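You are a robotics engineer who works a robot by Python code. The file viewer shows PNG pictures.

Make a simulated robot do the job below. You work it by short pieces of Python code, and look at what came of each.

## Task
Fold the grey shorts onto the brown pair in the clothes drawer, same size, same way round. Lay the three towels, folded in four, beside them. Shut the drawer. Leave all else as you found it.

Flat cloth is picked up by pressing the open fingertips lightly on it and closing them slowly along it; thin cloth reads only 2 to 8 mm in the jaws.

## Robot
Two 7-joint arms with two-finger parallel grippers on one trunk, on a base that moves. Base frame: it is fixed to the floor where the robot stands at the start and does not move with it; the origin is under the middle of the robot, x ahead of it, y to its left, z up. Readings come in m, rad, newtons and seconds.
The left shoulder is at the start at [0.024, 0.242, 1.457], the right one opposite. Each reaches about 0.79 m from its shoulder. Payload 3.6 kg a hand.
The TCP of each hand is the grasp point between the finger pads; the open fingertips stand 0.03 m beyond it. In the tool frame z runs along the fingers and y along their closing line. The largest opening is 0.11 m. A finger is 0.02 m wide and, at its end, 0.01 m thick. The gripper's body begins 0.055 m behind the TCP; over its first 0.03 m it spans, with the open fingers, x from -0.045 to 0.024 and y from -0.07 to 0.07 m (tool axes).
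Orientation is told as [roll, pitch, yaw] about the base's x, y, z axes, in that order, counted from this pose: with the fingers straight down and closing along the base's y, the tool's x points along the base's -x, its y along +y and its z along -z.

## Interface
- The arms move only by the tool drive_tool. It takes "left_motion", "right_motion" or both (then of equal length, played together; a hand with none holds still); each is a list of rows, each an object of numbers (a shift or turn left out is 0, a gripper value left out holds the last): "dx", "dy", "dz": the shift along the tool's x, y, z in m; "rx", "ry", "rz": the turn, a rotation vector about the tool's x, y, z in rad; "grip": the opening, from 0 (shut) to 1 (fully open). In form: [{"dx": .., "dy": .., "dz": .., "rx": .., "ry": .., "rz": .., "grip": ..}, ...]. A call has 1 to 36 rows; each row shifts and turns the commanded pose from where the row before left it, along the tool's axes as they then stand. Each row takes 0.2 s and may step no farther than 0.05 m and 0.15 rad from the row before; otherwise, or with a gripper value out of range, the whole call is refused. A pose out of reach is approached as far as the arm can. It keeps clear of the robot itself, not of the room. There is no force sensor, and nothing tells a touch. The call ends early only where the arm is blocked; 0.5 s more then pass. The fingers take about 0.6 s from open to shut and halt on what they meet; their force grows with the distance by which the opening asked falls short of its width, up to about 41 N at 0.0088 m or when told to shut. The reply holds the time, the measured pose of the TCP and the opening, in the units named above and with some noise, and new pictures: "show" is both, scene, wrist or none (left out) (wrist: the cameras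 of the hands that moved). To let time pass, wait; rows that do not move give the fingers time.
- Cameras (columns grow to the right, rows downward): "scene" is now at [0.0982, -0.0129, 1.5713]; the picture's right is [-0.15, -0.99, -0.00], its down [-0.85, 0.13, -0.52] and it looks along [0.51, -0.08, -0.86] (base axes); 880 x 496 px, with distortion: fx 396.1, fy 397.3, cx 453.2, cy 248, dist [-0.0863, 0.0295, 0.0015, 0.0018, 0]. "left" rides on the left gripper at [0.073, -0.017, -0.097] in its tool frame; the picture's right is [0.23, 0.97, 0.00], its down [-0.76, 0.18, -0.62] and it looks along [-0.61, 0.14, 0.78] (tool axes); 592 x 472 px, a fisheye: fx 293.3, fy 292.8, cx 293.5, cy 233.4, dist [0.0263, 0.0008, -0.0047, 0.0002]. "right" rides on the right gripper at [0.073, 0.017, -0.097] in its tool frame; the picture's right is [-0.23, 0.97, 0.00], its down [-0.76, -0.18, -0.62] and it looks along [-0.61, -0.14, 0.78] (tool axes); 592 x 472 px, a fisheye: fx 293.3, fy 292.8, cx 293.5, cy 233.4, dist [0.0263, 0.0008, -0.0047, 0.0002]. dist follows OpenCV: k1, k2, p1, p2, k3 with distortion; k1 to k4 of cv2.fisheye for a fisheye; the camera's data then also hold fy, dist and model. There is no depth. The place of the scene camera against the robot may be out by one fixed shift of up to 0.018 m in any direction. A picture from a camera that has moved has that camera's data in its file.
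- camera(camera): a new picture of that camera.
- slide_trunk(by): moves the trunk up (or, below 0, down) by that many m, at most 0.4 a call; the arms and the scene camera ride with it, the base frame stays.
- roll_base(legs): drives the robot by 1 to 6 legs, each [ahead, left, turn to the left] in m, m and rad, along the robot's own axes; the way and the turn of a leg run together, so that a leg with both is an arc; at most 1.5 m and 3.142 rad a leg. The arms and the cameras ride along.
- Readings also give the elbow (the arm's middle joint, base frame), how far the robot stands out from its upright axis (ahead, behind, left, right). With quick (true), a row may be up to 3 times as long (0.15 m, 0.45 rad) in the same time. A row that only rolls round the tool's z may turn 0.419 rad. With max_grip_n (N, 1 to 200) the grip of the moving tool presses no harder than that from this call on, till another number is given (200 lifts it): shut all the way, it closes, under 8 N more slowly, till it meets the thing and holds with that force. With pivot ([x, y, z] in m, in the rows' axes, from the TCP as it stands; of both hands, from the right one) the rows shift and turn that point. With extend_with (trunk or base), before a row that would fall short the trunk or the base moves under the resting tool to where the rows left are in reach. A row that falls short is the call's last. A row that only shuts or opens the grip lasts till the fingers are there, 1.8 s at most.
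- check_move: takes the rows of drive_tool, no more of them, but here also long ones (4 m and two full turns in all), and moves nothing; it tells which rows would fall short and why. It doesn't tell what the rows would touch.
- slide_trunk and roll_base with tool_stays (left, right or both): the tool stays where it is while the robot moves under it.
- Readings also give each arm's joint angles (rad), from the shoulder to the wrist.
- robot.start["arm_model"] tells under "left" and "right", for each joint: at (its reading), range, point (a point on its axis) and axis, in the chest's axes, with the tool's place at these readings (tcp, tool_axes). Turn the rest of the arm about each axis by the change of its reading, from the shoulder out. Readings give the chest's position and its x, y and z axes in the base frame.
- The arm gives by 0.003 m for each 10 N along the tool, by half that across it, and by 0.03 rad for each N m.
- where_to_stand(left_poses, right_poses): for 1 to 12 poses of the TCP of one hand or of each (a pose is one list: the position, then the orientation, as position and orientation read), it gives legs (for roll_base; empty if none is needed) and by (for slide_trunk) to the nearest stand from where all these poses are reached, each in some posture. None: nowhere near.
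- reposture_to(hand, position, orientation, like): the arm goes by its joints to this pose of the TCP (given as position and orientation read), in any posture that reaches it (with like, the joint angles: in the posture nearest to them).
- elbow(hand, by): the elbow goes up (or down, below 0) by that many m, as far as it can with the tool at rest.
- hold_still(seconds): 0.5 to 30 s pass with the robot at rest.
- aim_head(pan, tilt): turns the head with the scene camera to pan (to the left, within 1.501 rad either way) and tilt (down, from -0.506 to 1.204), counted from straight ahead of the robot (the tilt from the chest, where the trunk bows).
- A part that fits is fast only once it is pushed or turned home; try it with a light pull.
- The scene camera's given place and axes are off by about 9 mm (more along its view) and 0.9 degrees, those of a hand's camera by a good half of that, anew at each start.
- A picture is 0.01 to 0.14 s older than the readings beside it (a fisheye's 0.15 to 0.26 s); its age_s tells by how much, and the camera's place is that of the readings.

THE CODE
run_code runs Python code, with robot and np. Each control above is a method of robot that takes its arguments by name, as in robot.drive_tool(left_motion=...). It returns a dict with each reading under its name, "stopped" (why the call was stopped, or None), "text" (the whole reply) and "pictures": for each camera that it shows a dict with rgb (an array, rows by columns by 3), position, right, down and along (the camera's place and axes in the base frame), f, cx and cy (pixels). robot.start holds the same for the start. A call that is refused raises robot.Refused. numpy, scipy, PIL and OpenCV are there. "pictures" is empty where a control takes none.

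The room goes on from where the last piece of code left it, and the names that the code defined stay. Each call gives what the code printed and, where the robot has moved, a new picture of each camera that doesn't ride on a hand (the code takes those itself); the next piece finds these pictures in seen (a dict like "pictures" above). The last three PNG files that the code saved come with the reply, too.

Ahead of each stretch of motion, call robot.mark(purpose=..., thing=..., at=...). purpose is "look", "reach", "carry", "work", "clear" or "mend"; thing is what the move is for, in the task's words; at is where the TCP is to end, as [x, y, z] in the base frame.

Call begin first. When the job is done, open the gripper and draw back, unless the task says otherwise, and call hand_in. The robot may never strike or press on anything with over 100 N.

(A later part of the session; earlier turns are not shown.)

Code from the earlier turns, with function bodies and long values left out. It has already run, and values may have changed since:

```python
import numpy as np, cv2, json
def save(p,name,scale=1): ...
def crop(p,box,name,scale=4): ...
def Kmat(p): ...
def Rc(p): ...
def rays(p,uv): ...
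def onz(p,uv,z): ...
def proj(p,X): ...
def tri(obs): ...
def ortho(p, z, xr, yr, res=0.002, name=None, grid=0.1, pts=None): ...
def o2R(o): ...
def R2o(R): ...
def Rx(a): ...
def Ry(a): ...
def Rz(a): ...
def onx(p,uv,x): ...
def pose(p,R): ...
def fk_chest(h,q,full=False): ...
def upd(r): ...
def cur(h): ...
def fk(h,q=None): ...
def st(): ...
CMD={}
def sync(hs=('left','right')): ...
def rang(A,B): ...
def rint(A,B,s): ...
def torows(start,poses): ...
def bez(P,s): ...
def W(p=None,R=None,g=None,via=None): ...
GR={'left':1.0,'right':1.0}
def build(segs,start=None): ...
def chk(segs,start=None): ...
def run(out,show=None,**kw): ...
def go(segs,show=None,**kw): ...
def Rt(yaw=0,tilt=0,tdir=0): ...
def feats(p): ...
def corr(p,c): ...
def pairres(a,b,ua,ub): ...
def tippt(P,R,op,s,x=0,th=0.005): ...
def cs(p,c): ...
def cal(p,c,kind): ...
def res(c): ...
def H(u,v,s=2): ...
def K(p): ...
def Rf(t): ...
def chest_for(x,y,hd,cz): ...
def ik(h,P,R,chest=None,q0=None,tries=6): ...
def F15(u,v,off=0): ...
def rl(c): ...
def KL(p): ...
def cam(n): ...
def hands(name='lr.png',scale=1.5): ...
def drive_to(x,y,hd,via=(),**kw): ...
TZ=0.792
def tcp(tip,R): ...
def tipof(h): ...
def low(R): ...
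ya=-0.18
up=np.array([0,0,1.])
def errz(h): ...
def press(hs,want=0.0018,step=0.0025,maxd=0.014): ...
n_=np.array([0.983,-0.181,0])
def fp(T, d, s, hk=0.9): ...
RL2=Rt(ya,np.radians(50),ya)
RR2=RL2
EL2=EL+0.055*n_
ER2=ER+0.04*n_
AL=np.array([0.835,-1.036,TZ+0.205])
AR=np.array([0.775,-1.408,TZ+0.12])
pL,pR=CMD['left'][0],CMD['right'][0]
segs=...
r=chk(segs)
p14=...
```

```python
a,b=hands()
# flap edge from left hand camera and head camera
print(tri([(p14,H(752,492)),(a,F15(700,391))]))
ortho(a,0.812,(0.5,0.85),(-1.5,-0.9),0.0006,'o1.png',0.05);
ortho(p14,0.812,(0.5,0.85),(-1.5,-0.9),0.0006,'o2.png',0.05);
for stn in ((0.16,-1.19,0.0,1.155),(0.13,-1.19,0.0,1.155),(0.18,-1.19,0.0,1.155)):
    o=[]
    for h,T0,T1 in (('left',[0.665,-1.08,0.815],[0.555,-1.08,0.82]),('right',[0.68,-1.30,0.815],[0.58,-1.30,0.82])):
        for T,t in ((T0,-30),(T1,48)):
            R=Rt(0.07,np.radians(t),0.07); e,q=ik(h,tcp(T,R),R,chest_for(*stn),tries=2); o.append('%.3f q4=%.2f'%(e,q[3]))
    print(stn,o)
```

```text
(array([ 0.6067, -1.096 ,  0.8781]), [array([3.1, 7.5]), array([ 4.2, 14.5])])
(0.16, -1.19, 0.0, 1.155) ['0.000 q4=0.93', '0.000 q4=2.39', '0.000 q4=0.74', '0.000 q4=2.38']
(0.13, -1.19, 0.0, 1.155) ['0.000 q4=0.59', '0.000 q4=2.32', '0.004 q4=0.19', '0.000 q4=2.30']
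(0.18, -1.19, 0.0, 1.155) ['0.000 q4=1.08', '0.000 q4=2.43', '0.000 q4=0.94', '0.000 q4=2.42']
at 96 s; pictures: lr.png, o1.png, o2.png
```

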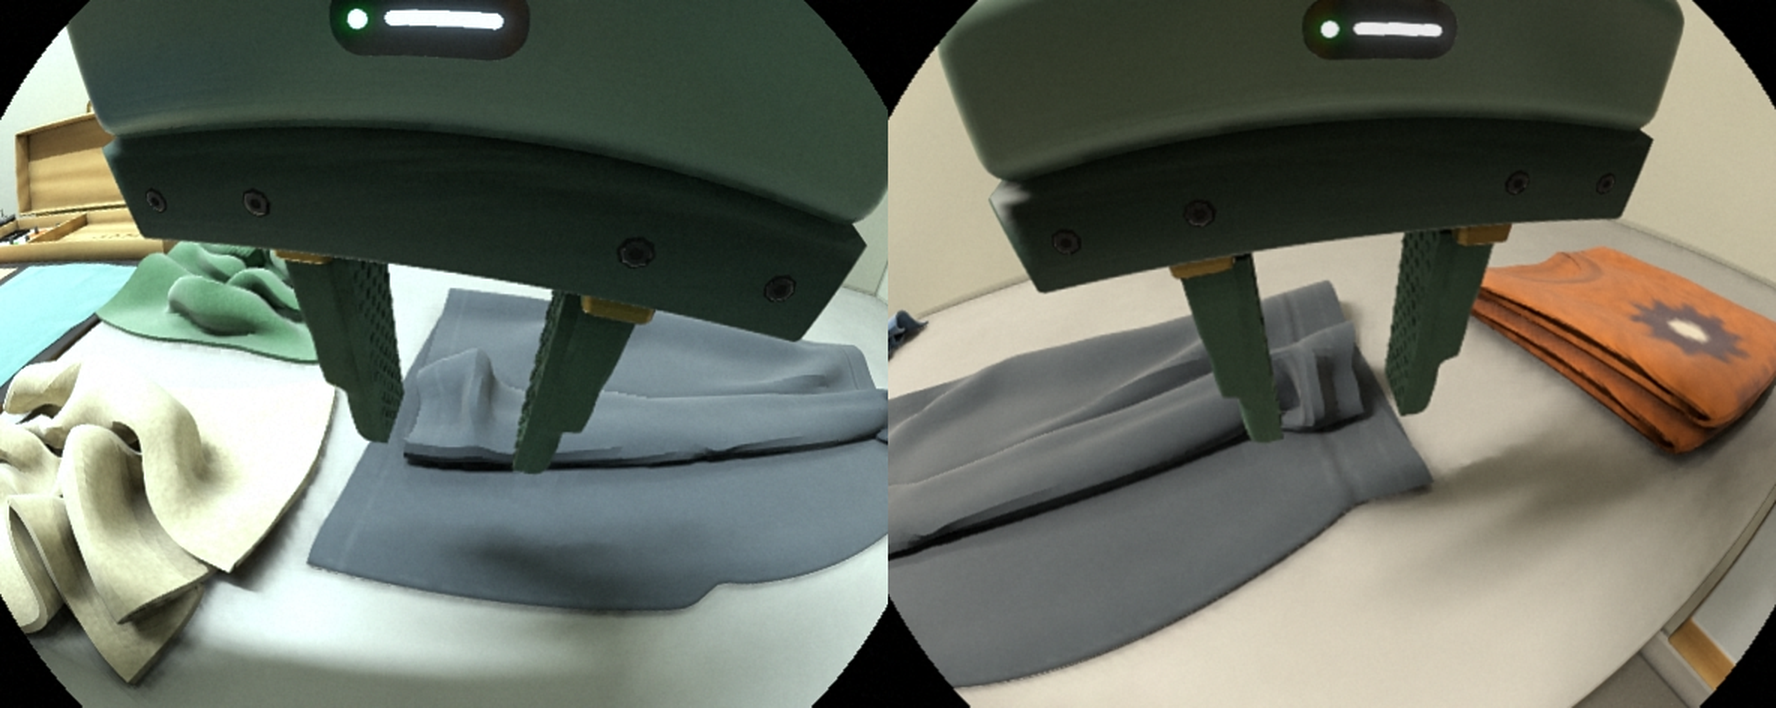

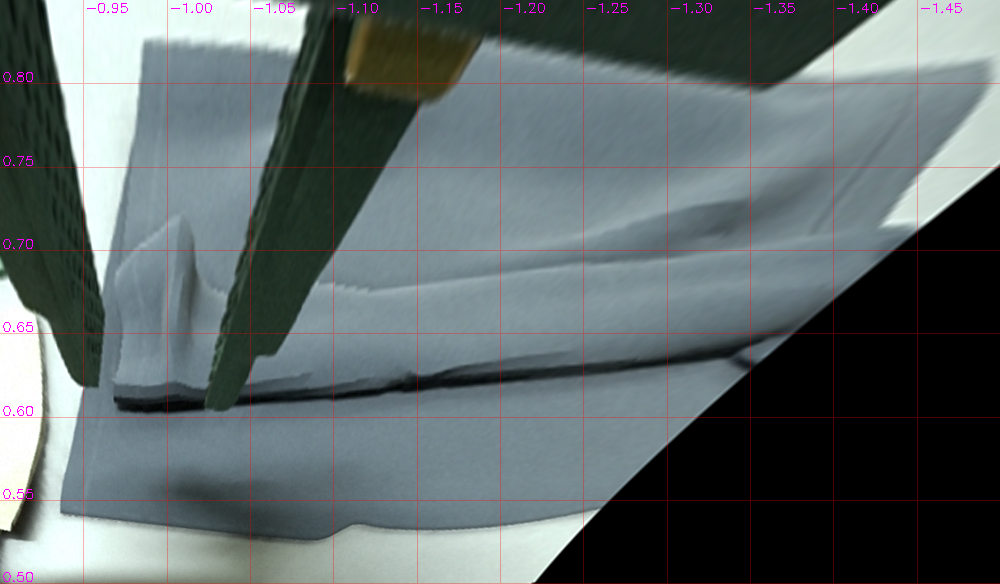

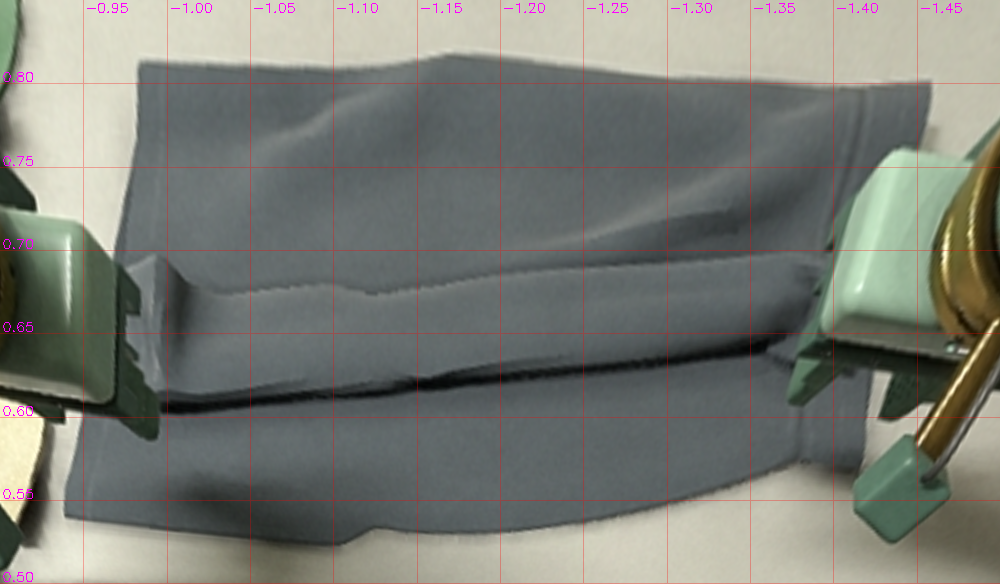

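```python
robot.mark(purpose="mend",thing="grey shorts, curled edge",at=[0.68,-1.07,0.845])
drive_to(0.16,-1.19,0.0)
RB=Rt(0.07,np.radians(-30),0.07)
TL=np.array([0.661,-1.07,0.813+low(RB)]); TR=np.array([0.676,-1.31,0.813+low(RB)])
segs=[dict(left=W(tcp(TL,RB)+0.02*up,RB,g=0.36),right=W(tcp(TR,RB)+0.02*up,RB,g=0.36))]
RF=Rt(0.07,np.radians(45),0.07)
r=chk(segs+[dict(left=W(tcp(TL,RB)),right=W(tcp(TR,RB))),dict(left=W(tcp([0.555,-1.07,0.825],RF),RF),right=W(tcp([0.585,-1.31,0.825],RF),RF))])
if 'every row' in r['text']:
    go(segs); a,b=hands(); st()
    ortho(a,0.813,(0.5,0.85),(-1.3,-0.9),0.0006,'o1.png',0.05,pts=[TL]);
    ortho(b,0.813,(0.5,0.85),(-1.5,-1.1),0.0006,'o2.png',0.05,pts=[TR]);
```

```text
[] base [0.1592, -1.1863, -0.004]
chk n=18: every row is in reach
left at [ 0.6763 -1.0675  0.8634] err [ 0.0003  0.0015 -0.0006] ang 0.002 open 0.0385
right at [ 0.6904 -1.3095  0.8642] err [-0.0006 -0.0005  0.0002] ang 0.006 open 0.0385
left [ 0.6763 -1.0675  0.8634] [0.    0.525 0.068] open 0.0385 q [ 1.45  0.27 -1.42  1.    2.53 -2.32  1.68] elb [ 0.54 -0.89  1.06]
right [ 0.6904 -1.3095  0.8642] [-0.006  0.522  0.07 ] open 0.0385 q [ 1.5   0.18 -1.5   0.86  2.55 -2.36  1.52] elb [ 0.54 -1.46  1.08]
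t 100.7 base [0.159, -1.1862, -0.004] chest [0.2237, -1.1892, 1.1554] [0.9841, -0.0003, -0.1778] out [0.68, 0.3, 0.37, 0.34] trunk [-0.269, 0.494]
at 101 s; pictures: scene, lr.png, o1.png, o2.png
```

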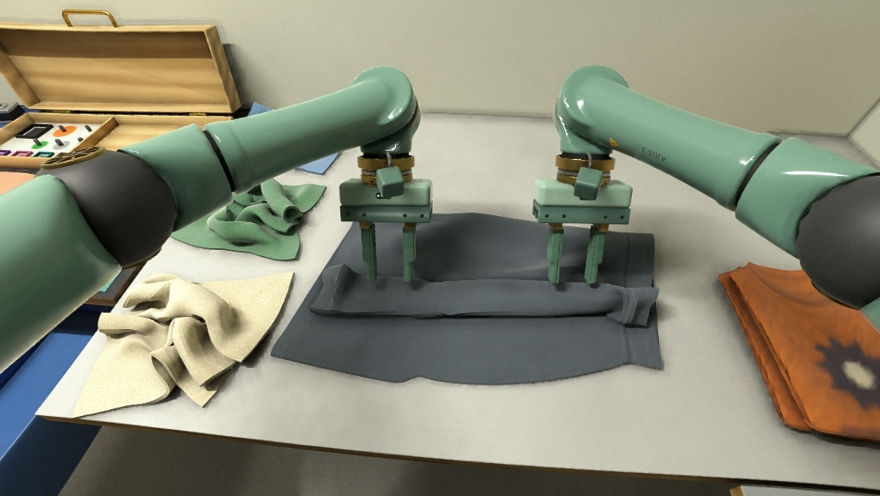

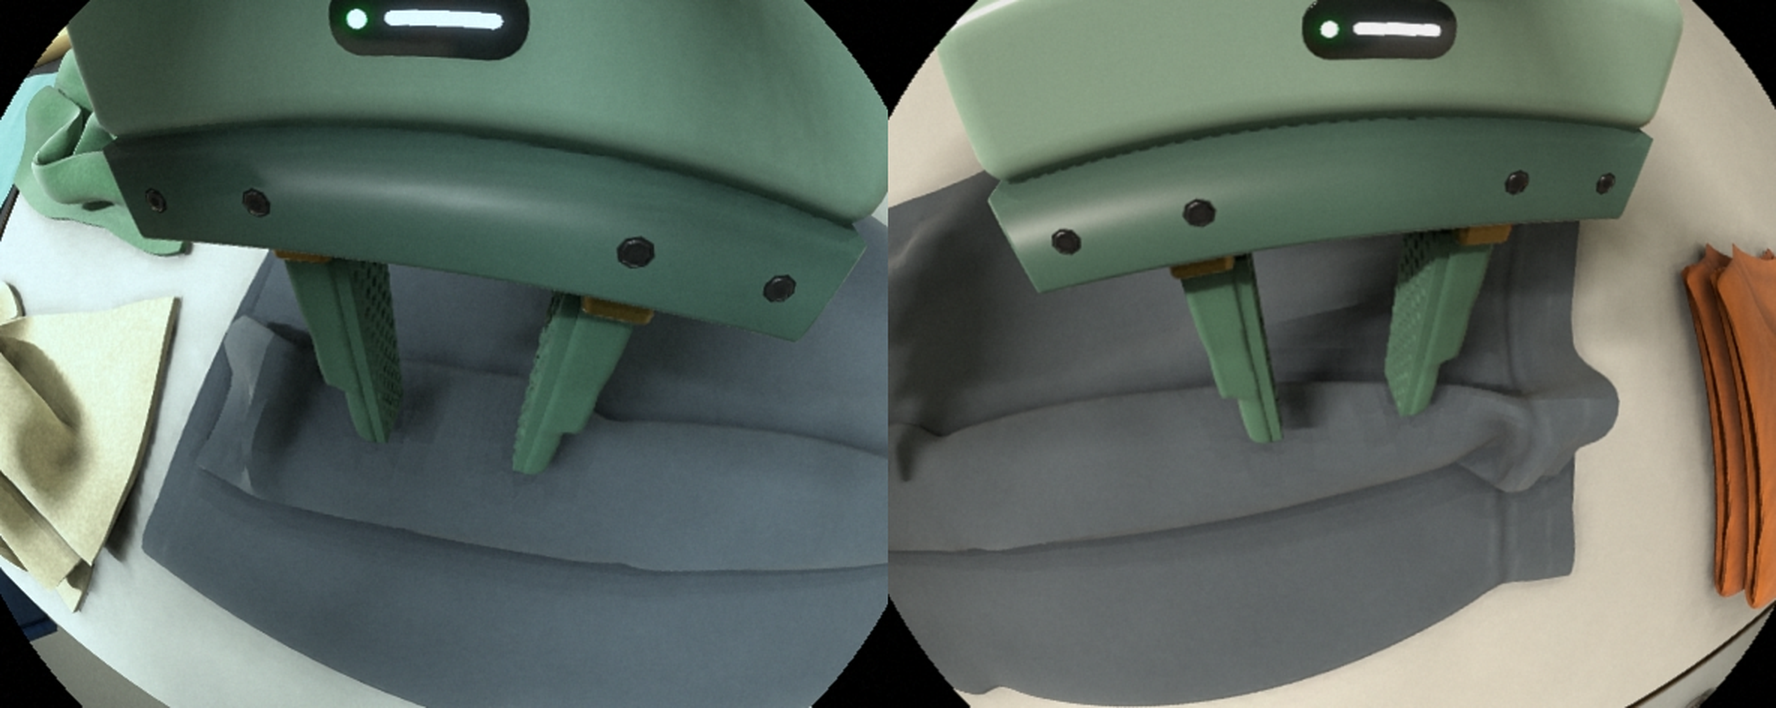

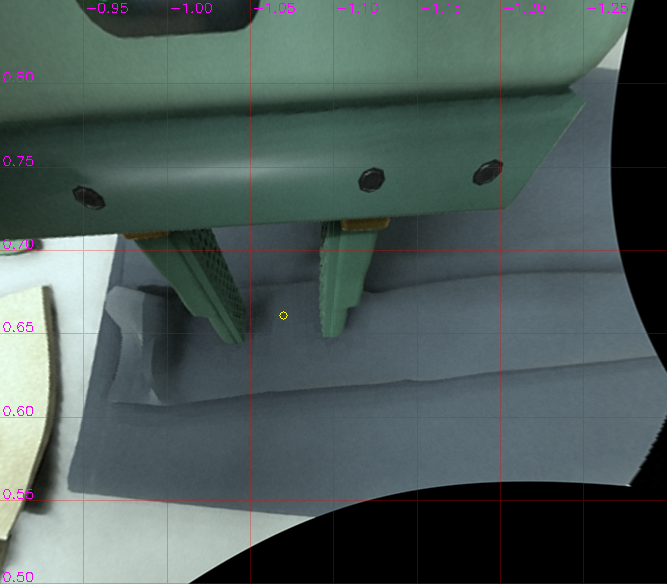

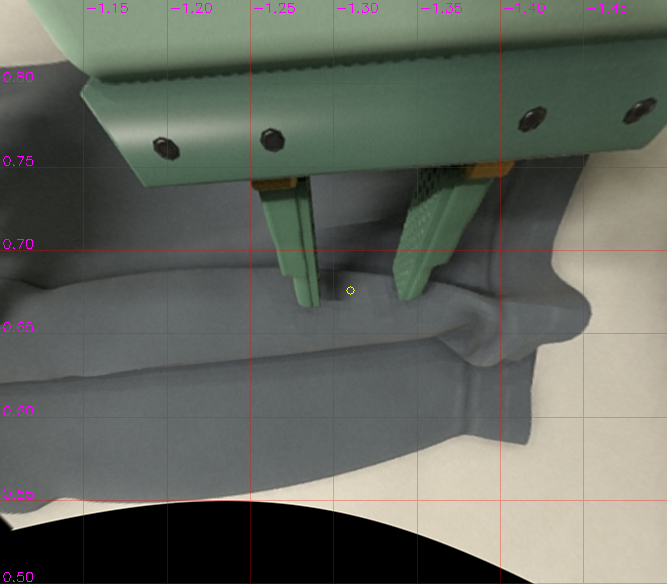

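```python
TR=np.array([0.666,-1.30,0.813+low(RB)])
go([dict(left=W(tcp(TL,RB)+0.002*up),right=W(tcp(TR,RB)+0.002*up),v=0.012)])
press(['left','right'],want=0.0009,step=0.002)
a,b=hands()
```

```text
left at [ 0.676  -1.0682  0.8453] err [ 0.      0.0008 -0.0007] ang 0.002 open 0.0385
right at [ 0.6805 -1.2994  0.8461] err [-0.0005 -0.0004  0.0001] ang 0.006 open 0.0385
left at [ 0.6767 -1.0681  0.8437] err [ 0.0007  0.0009 -0.0003] ang 0.002 open 0.0385
right at [ 0.6801 -1.2995  0.8443] err [-0.0009 -0.0005 -0.0001] ang 0.006 open 0.0385
left at [ 0.6763 -1.068   0.8422] err [0.0003 0.001  0.0002] ang 0.002 open 0.0385
right at [ 0.6807 -1.2991  0.8429] err [-0.0003 -0.0001  0.0003] ang 0.006 open 0.0385
left at [ 0.6764 -1.0683  0.8411] err [0.0004 0.0007 0.0006] ang 0.003 open 0.0385
right at [ 0.6803 -1.2995  0.8415] err [-0.0007 -0.0005  0.0003] ang 0.006 open 0.0385
left at [ 0.6759 -1.0682  0.8401] err [-0.0001  0.0008  0.0007] ang 0.003 open 0.0385
right at [ 0.6807 -1.2993  0.8402] err [-0.0003 -0.0003  0.0004] ang 0.006 open 0.0385
left at [ 0.6761 -1.0681  0.8397] err [0.0001 0.0009 0.0013] ang 0.002 open 0.0385
right at [ 0.6806 -1.2991  0.8384] err [-0.0004 -0.0001 -0.0001] ang 0.005 open 0.0385
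right at [ 0.68   -1.2992  0.8374] err [-0.001  -0.0002  0.0007] ang 0.005 open 0.0385
right at [ 0.6808 -1.2992  0.8361] err [-0.0002 -0.0002  0.0004] ang 0.005 open 0.0385
right at [ 0.6802 -1.2994  0.8358] err [-0.0008 -0.0004  0.0014] ang 0.005 open 0.0385
contact {'left': (np.float64(0.0014), np.float64(0.8088)), 'right': (np.float64(0.0014), np.float64(0.8048))}
at 107 s; pictures: scene, lr.png
```

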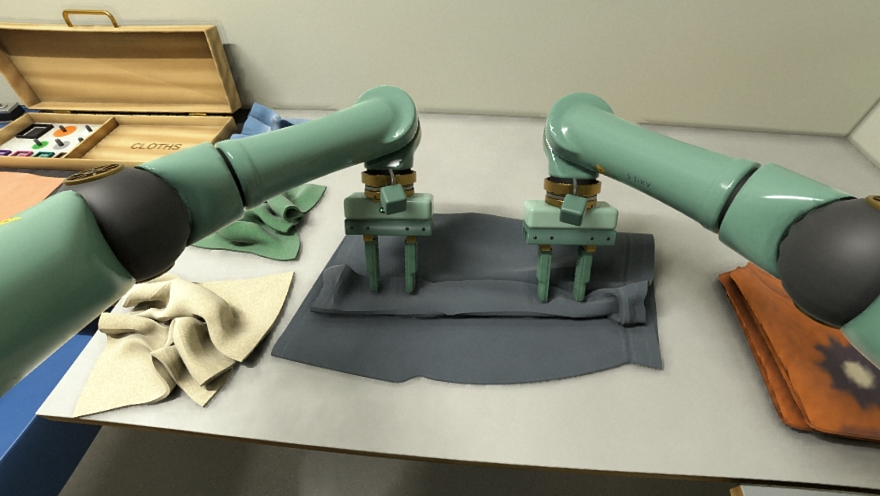

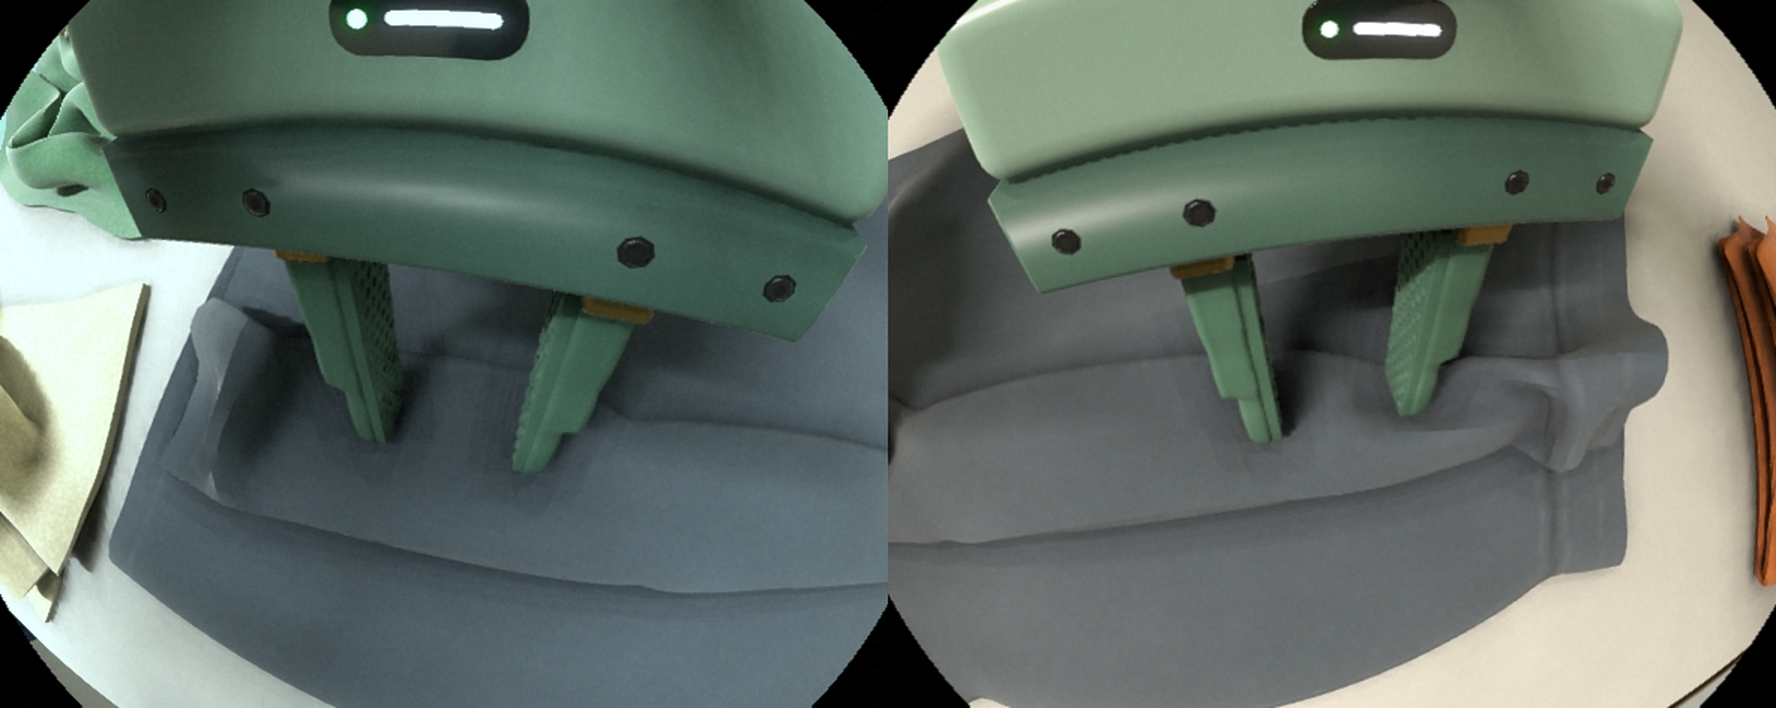

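```python
pL,pR=CMD['left'][0]+0.0012*up,CMD['right'][0]+0.0012*up
ey=np.array([0,1.,0])
go([dict(left=W(pL),right=W(pR)),dict(left=W(pL-0.007*ey,g=0.0),right=W(pR+0.007*ey,g=0.0),n=7),dict(left=W(),right=W(),n=2)])
R1=Rt(0.07,np.radians(-10),0.07)
tL,tR=CMD['left'][0]+0.03*RB[:,2],CMD['right'][0]+0.03*RB[:,2]
go([dict(left=W(tcp(tL+[-0.02,-0.003,0.03],R1),R1),right=W(tcp(tR+[-0.018,0.003,0.027],R1),R1),v=0.012)])
a,b=hands(); p15=cam('scene'); crop(p15,(250,150,700,420),'c0.png',4)
```

```text
left at [ 0.6762 -1.0756  0.8408] err [0.0002 0.0004 0.0012] ang 0.005 open 0.0019
right at [ 0.6804 -1.2918  0.8359] err [-0.0006  0.0002  0.0003] ang 0.004 open 0.007
left at [ 0.6463 -1.0793  0.8731] err [ 0.0001  0.0003 -0.0001] ang 0.000 open 0.0019
right at [ 0.6527 -1.2895  0.8656] err [-0.0005  0.0001 -0.0006] ang 0.005 open 0.0033
at 110 s; pictures: scene, lr.png, c0.png
```

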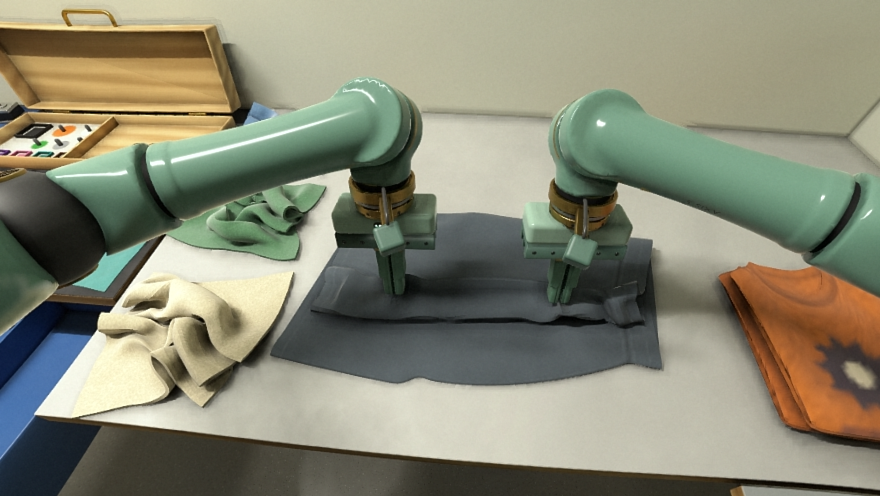

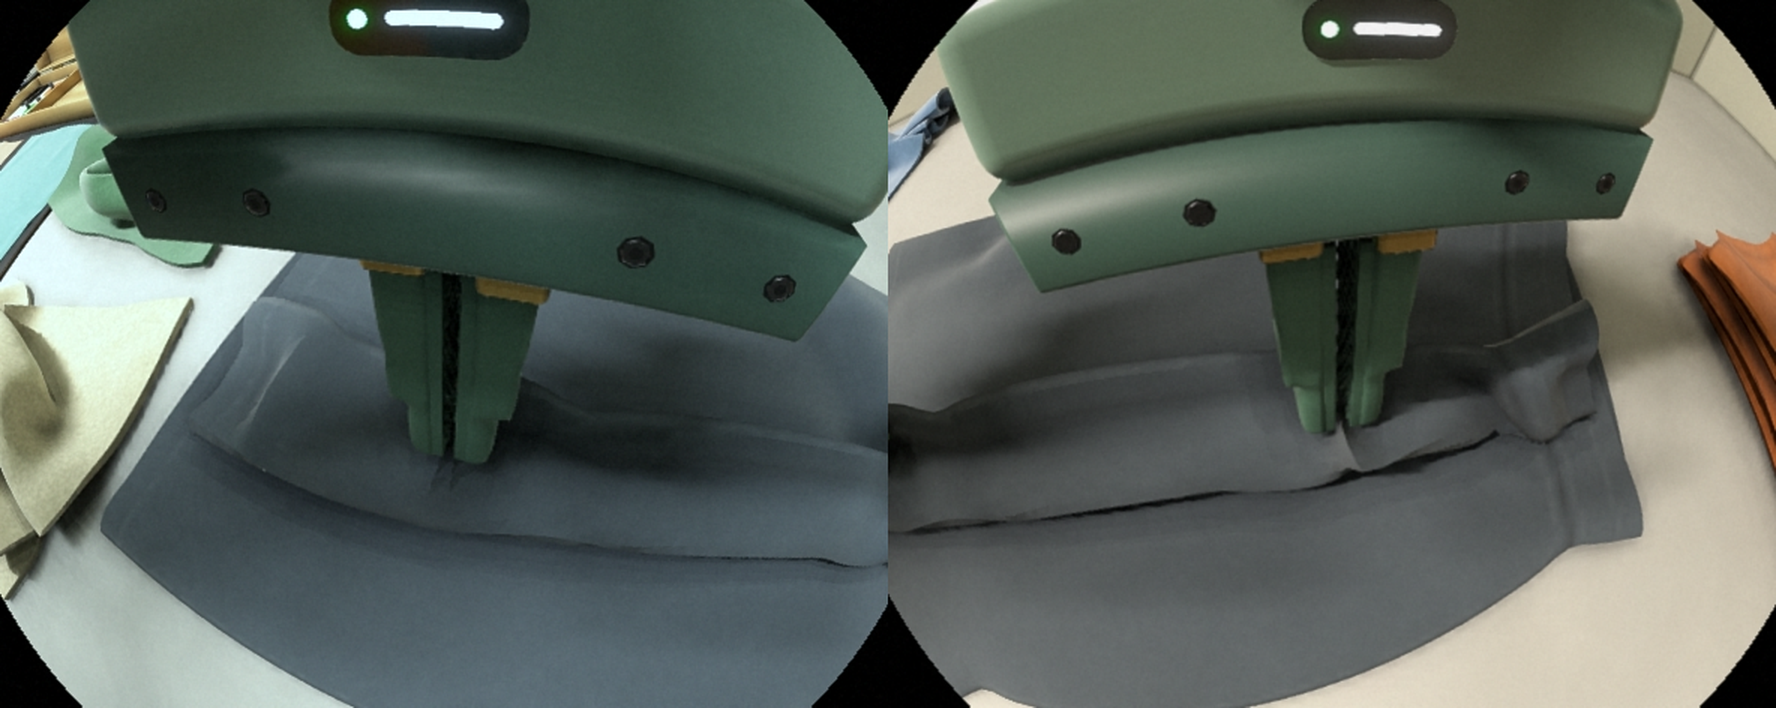

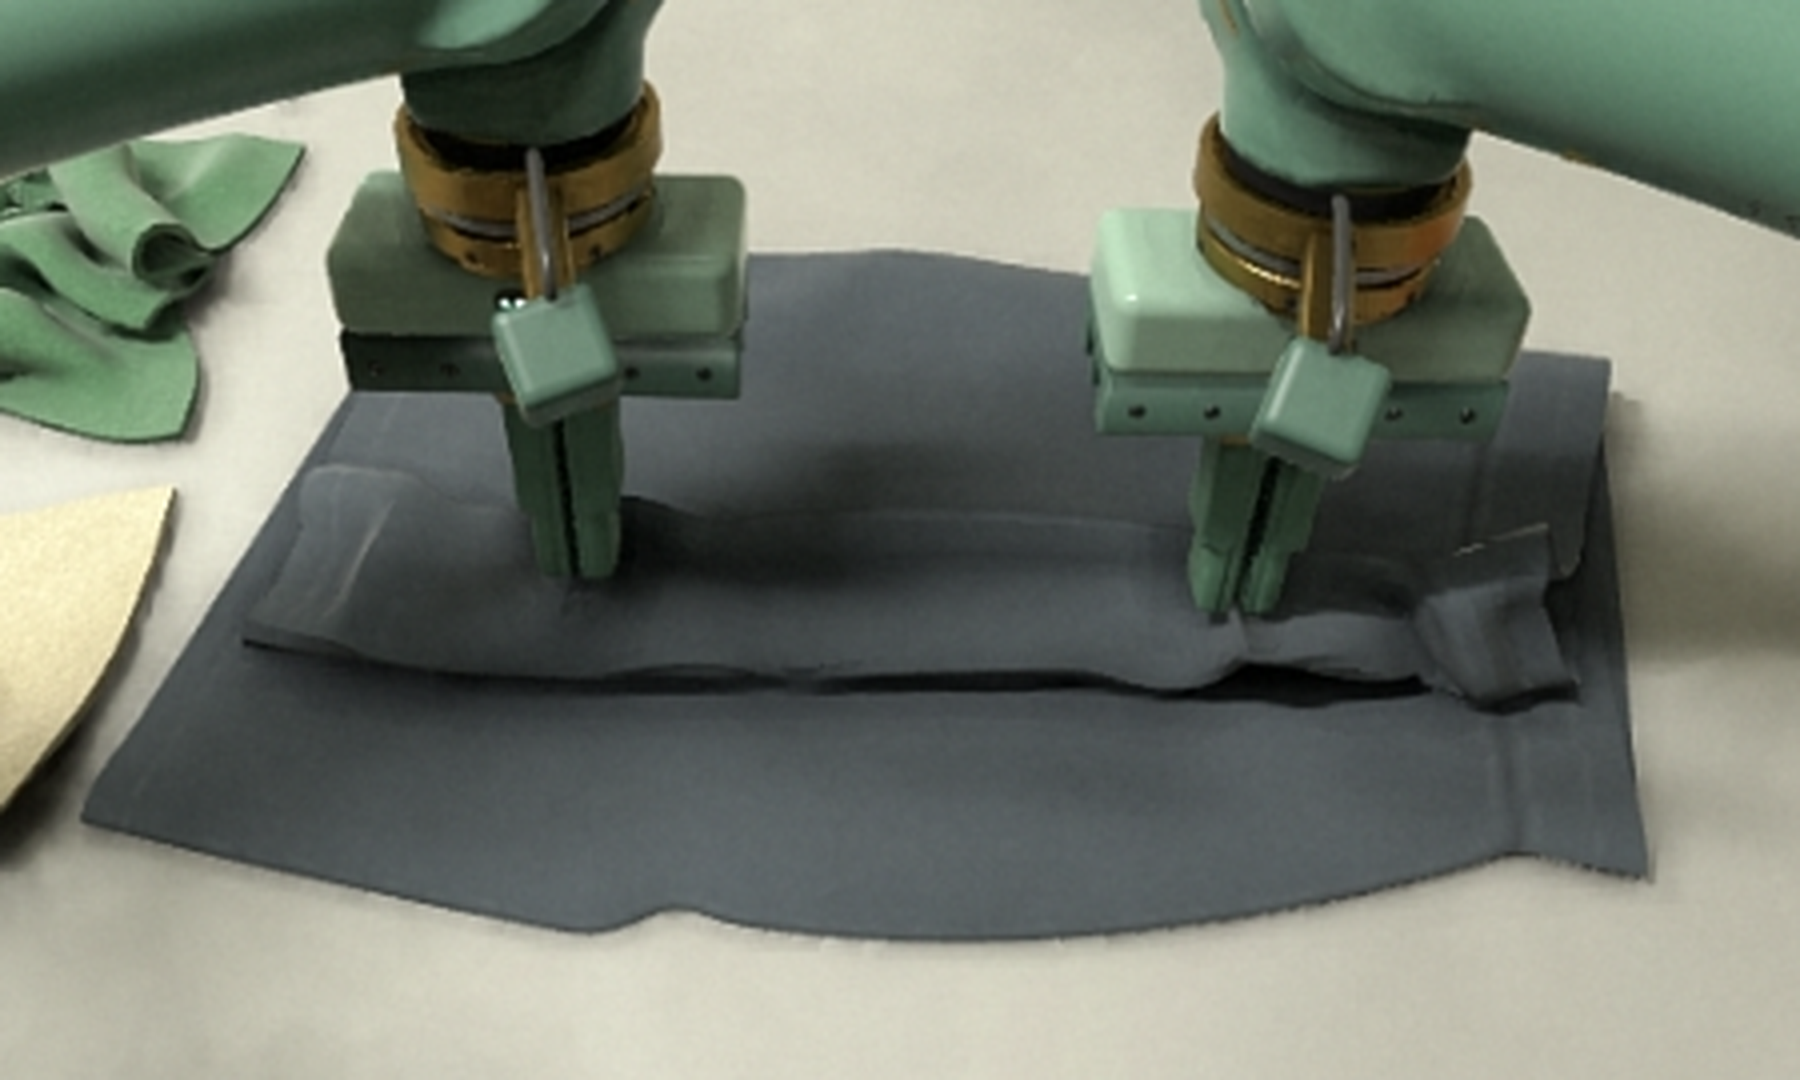

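```python
RF=Rt(0.07,np.radians(52),0.07)
FL=np.array([0.558,-1.078,0.828]); FR=np.array([0.586,-1.292,0.824])
def tipseg(h,T1,R1,via=(),n=8,g=None,start=None):
    p,R=start or CMD[h]; T0=p+0.03*R[:,2]; out=[]
    for i in range(1,n+1):
        s=i/n; Q=rint(R,R1,s); out.append((tcp(bez([T0]+list(via)+[T1],s),Q),Q,None if g is None else GR[h]+(g-GR[h])*s))
    return out
def chko(out):
    n=len(next(iter(out.values()))); k=int(np.ceil(n/36)); idx=list(range(n-1,-1,-k))[::-1]
    r=robot.check_move(**{h+'_motion':torows(CMD[h],[out[h][i] for i in idx]) for h in out}); print('chk n=%d:'%n,r['text']); return 'every row' in r['text']
out=dict(left=tipseg('left',FL,RF,[[0.60,-1.079,0.885]],9),right=tipseg('right',FR,RF,[[0.62,-1.29,0.865]],9))
if chko(out):
    run(out); a,b=hands(); p15=cam('scene'); crop(p15,(250,150,700,420),'c0.png',4)
```

```text
chk n=9: every row is in reach
left at [ 0.5343 -1.0796  0.847 ] err [-0.0001  0.0001  0.0005] ang 0.004 open 0.0019
right at [ 0.5613 -1.2931  0.8427] err [-0.0011  0.0006  0.0002] ang 0.002 open 0.0033
at 113 s; pictures: scene, lr.png, c0.png
```

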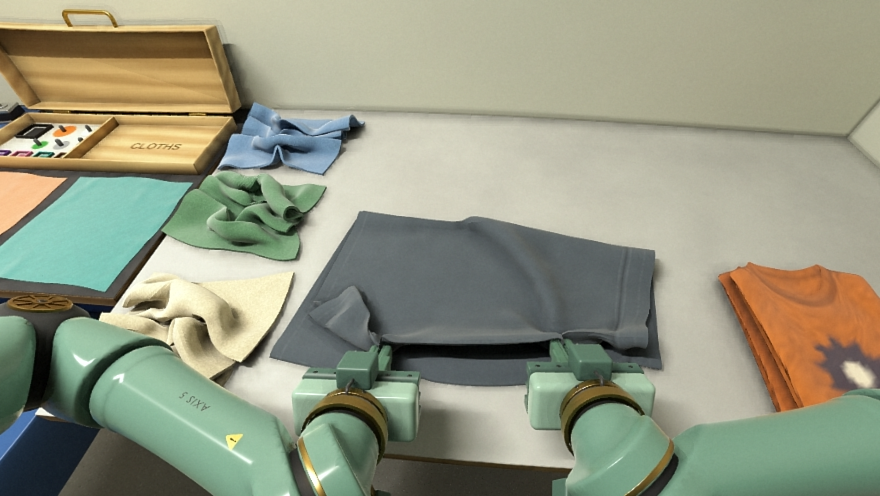

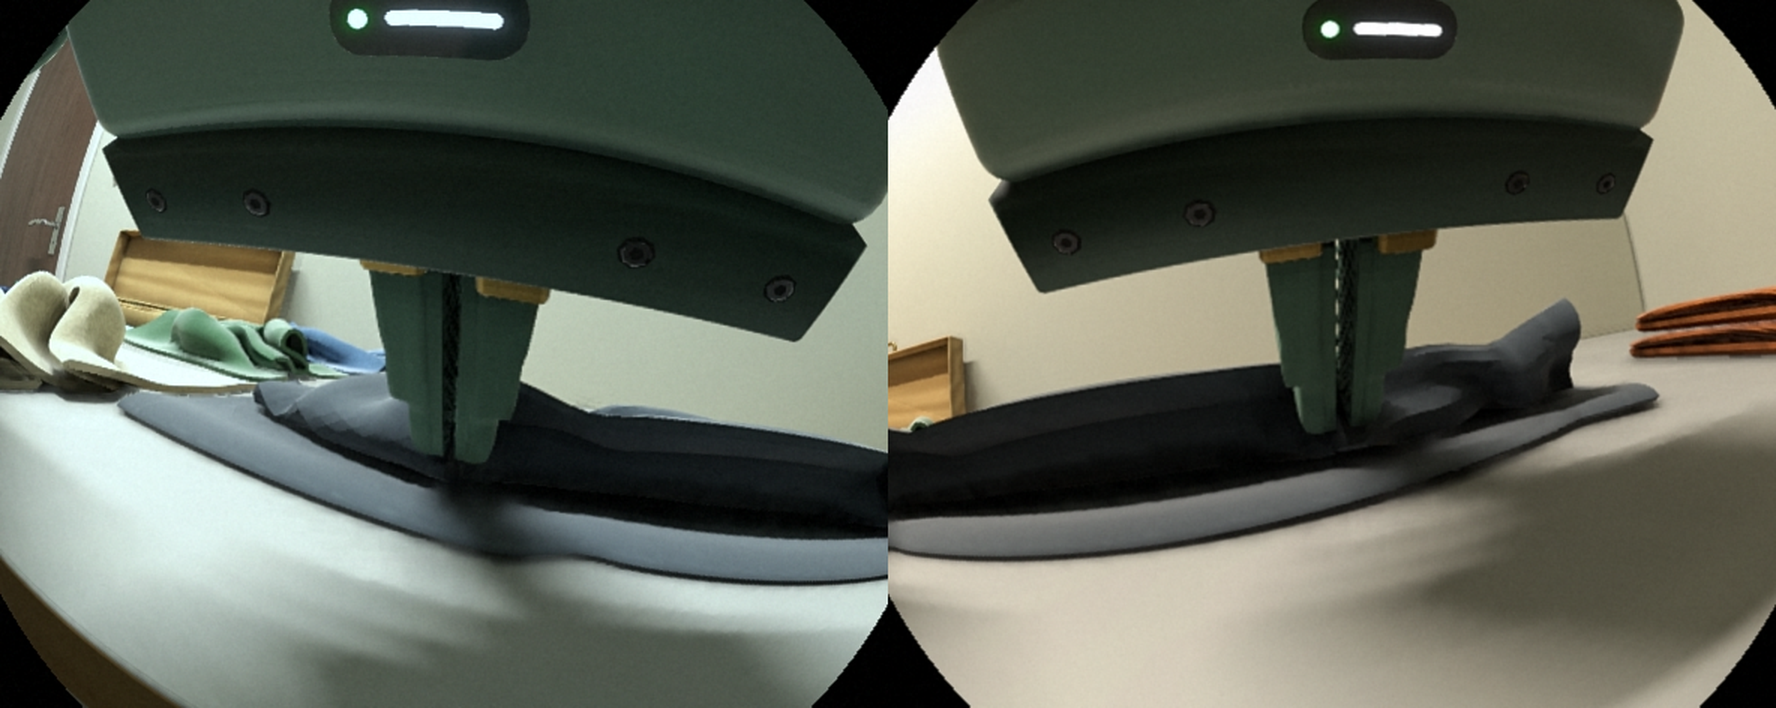

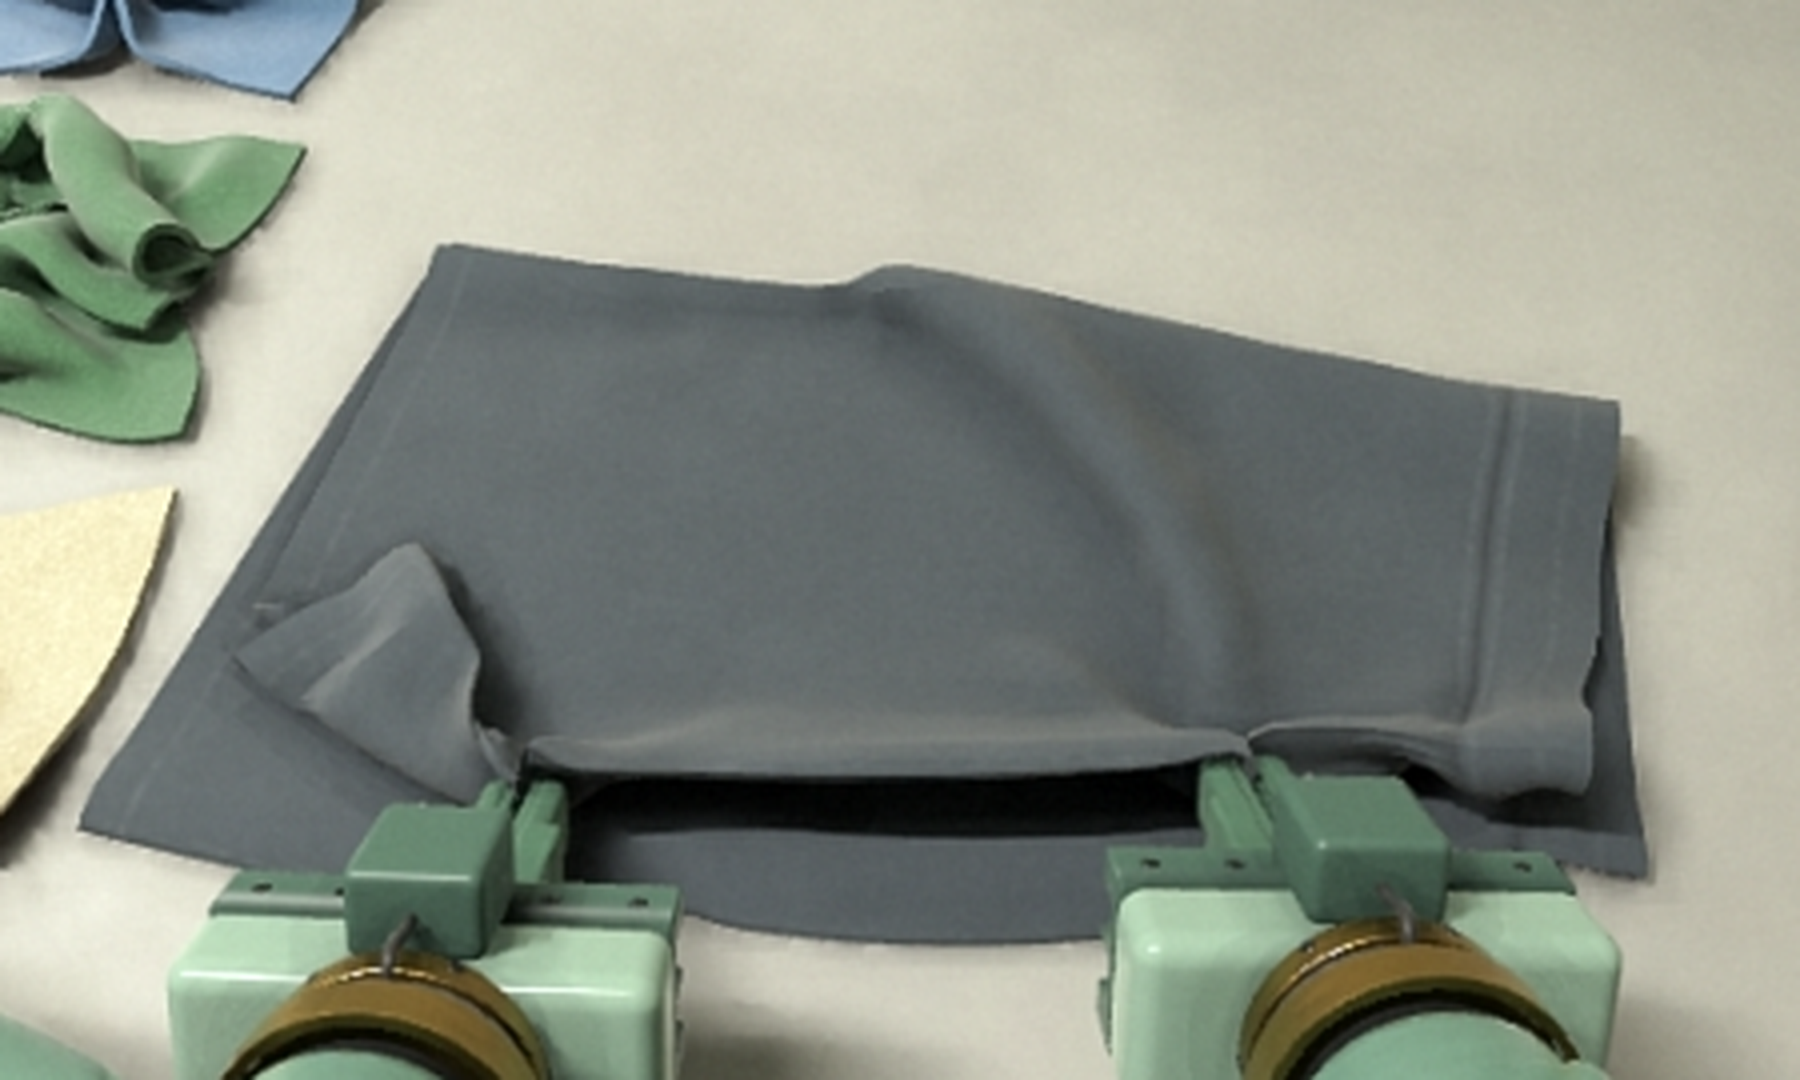

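```python
robot.mark(purpose="clear",thing="grey shorts",at=[0.55,-1.05,0.90])
go([dict(left=W(g=0.3),right=W(g=0.3),n=2),dict(left=W(),right=W())])
R1=Rt(0.07,np.radians(10),0.07)
out=dict(left=tipseg('left',[0.555,-1.05,0.875],R1,[[0.525,-1.078,0.84]],6),right=tipseg('right',[0.555,-1.31,0.875],R1,[[0.55,-1.292,0.835]],6))
if chko(out):
    run(out); a,b=hands(); p15=cam('scene'); crop(p15,(250,150,700,420),'c0.png',4)
    ortho(p15,0.805,(0.45,0.9),(-1.55,-0.85),0.0006,'o1.png',0.05);
```

```text
left at [ 0.5339 -1.0789  0.8464] err [-0.0005  0.0008 -0.0001] ang 0.005 open 0.0329
right at [ 0.5618 -1.2937  0.8421] err [-0.0006 -0.     -0.0004] ang 0.002 open 0.0333
chk n=6: every row is in reach
left at [ 0.5496 -1.0495  0.9049] err [-0.0002  0.0009  0.0004] ang 0.003 open 0.0329
right at [ 0.549  -1.3108  0.9046] err [-0.0008 -0.0004  0.0001] ang 0.003 open 0.0333
at 120 s; pictures: scene, lr.png, c0.png, o1.png
```

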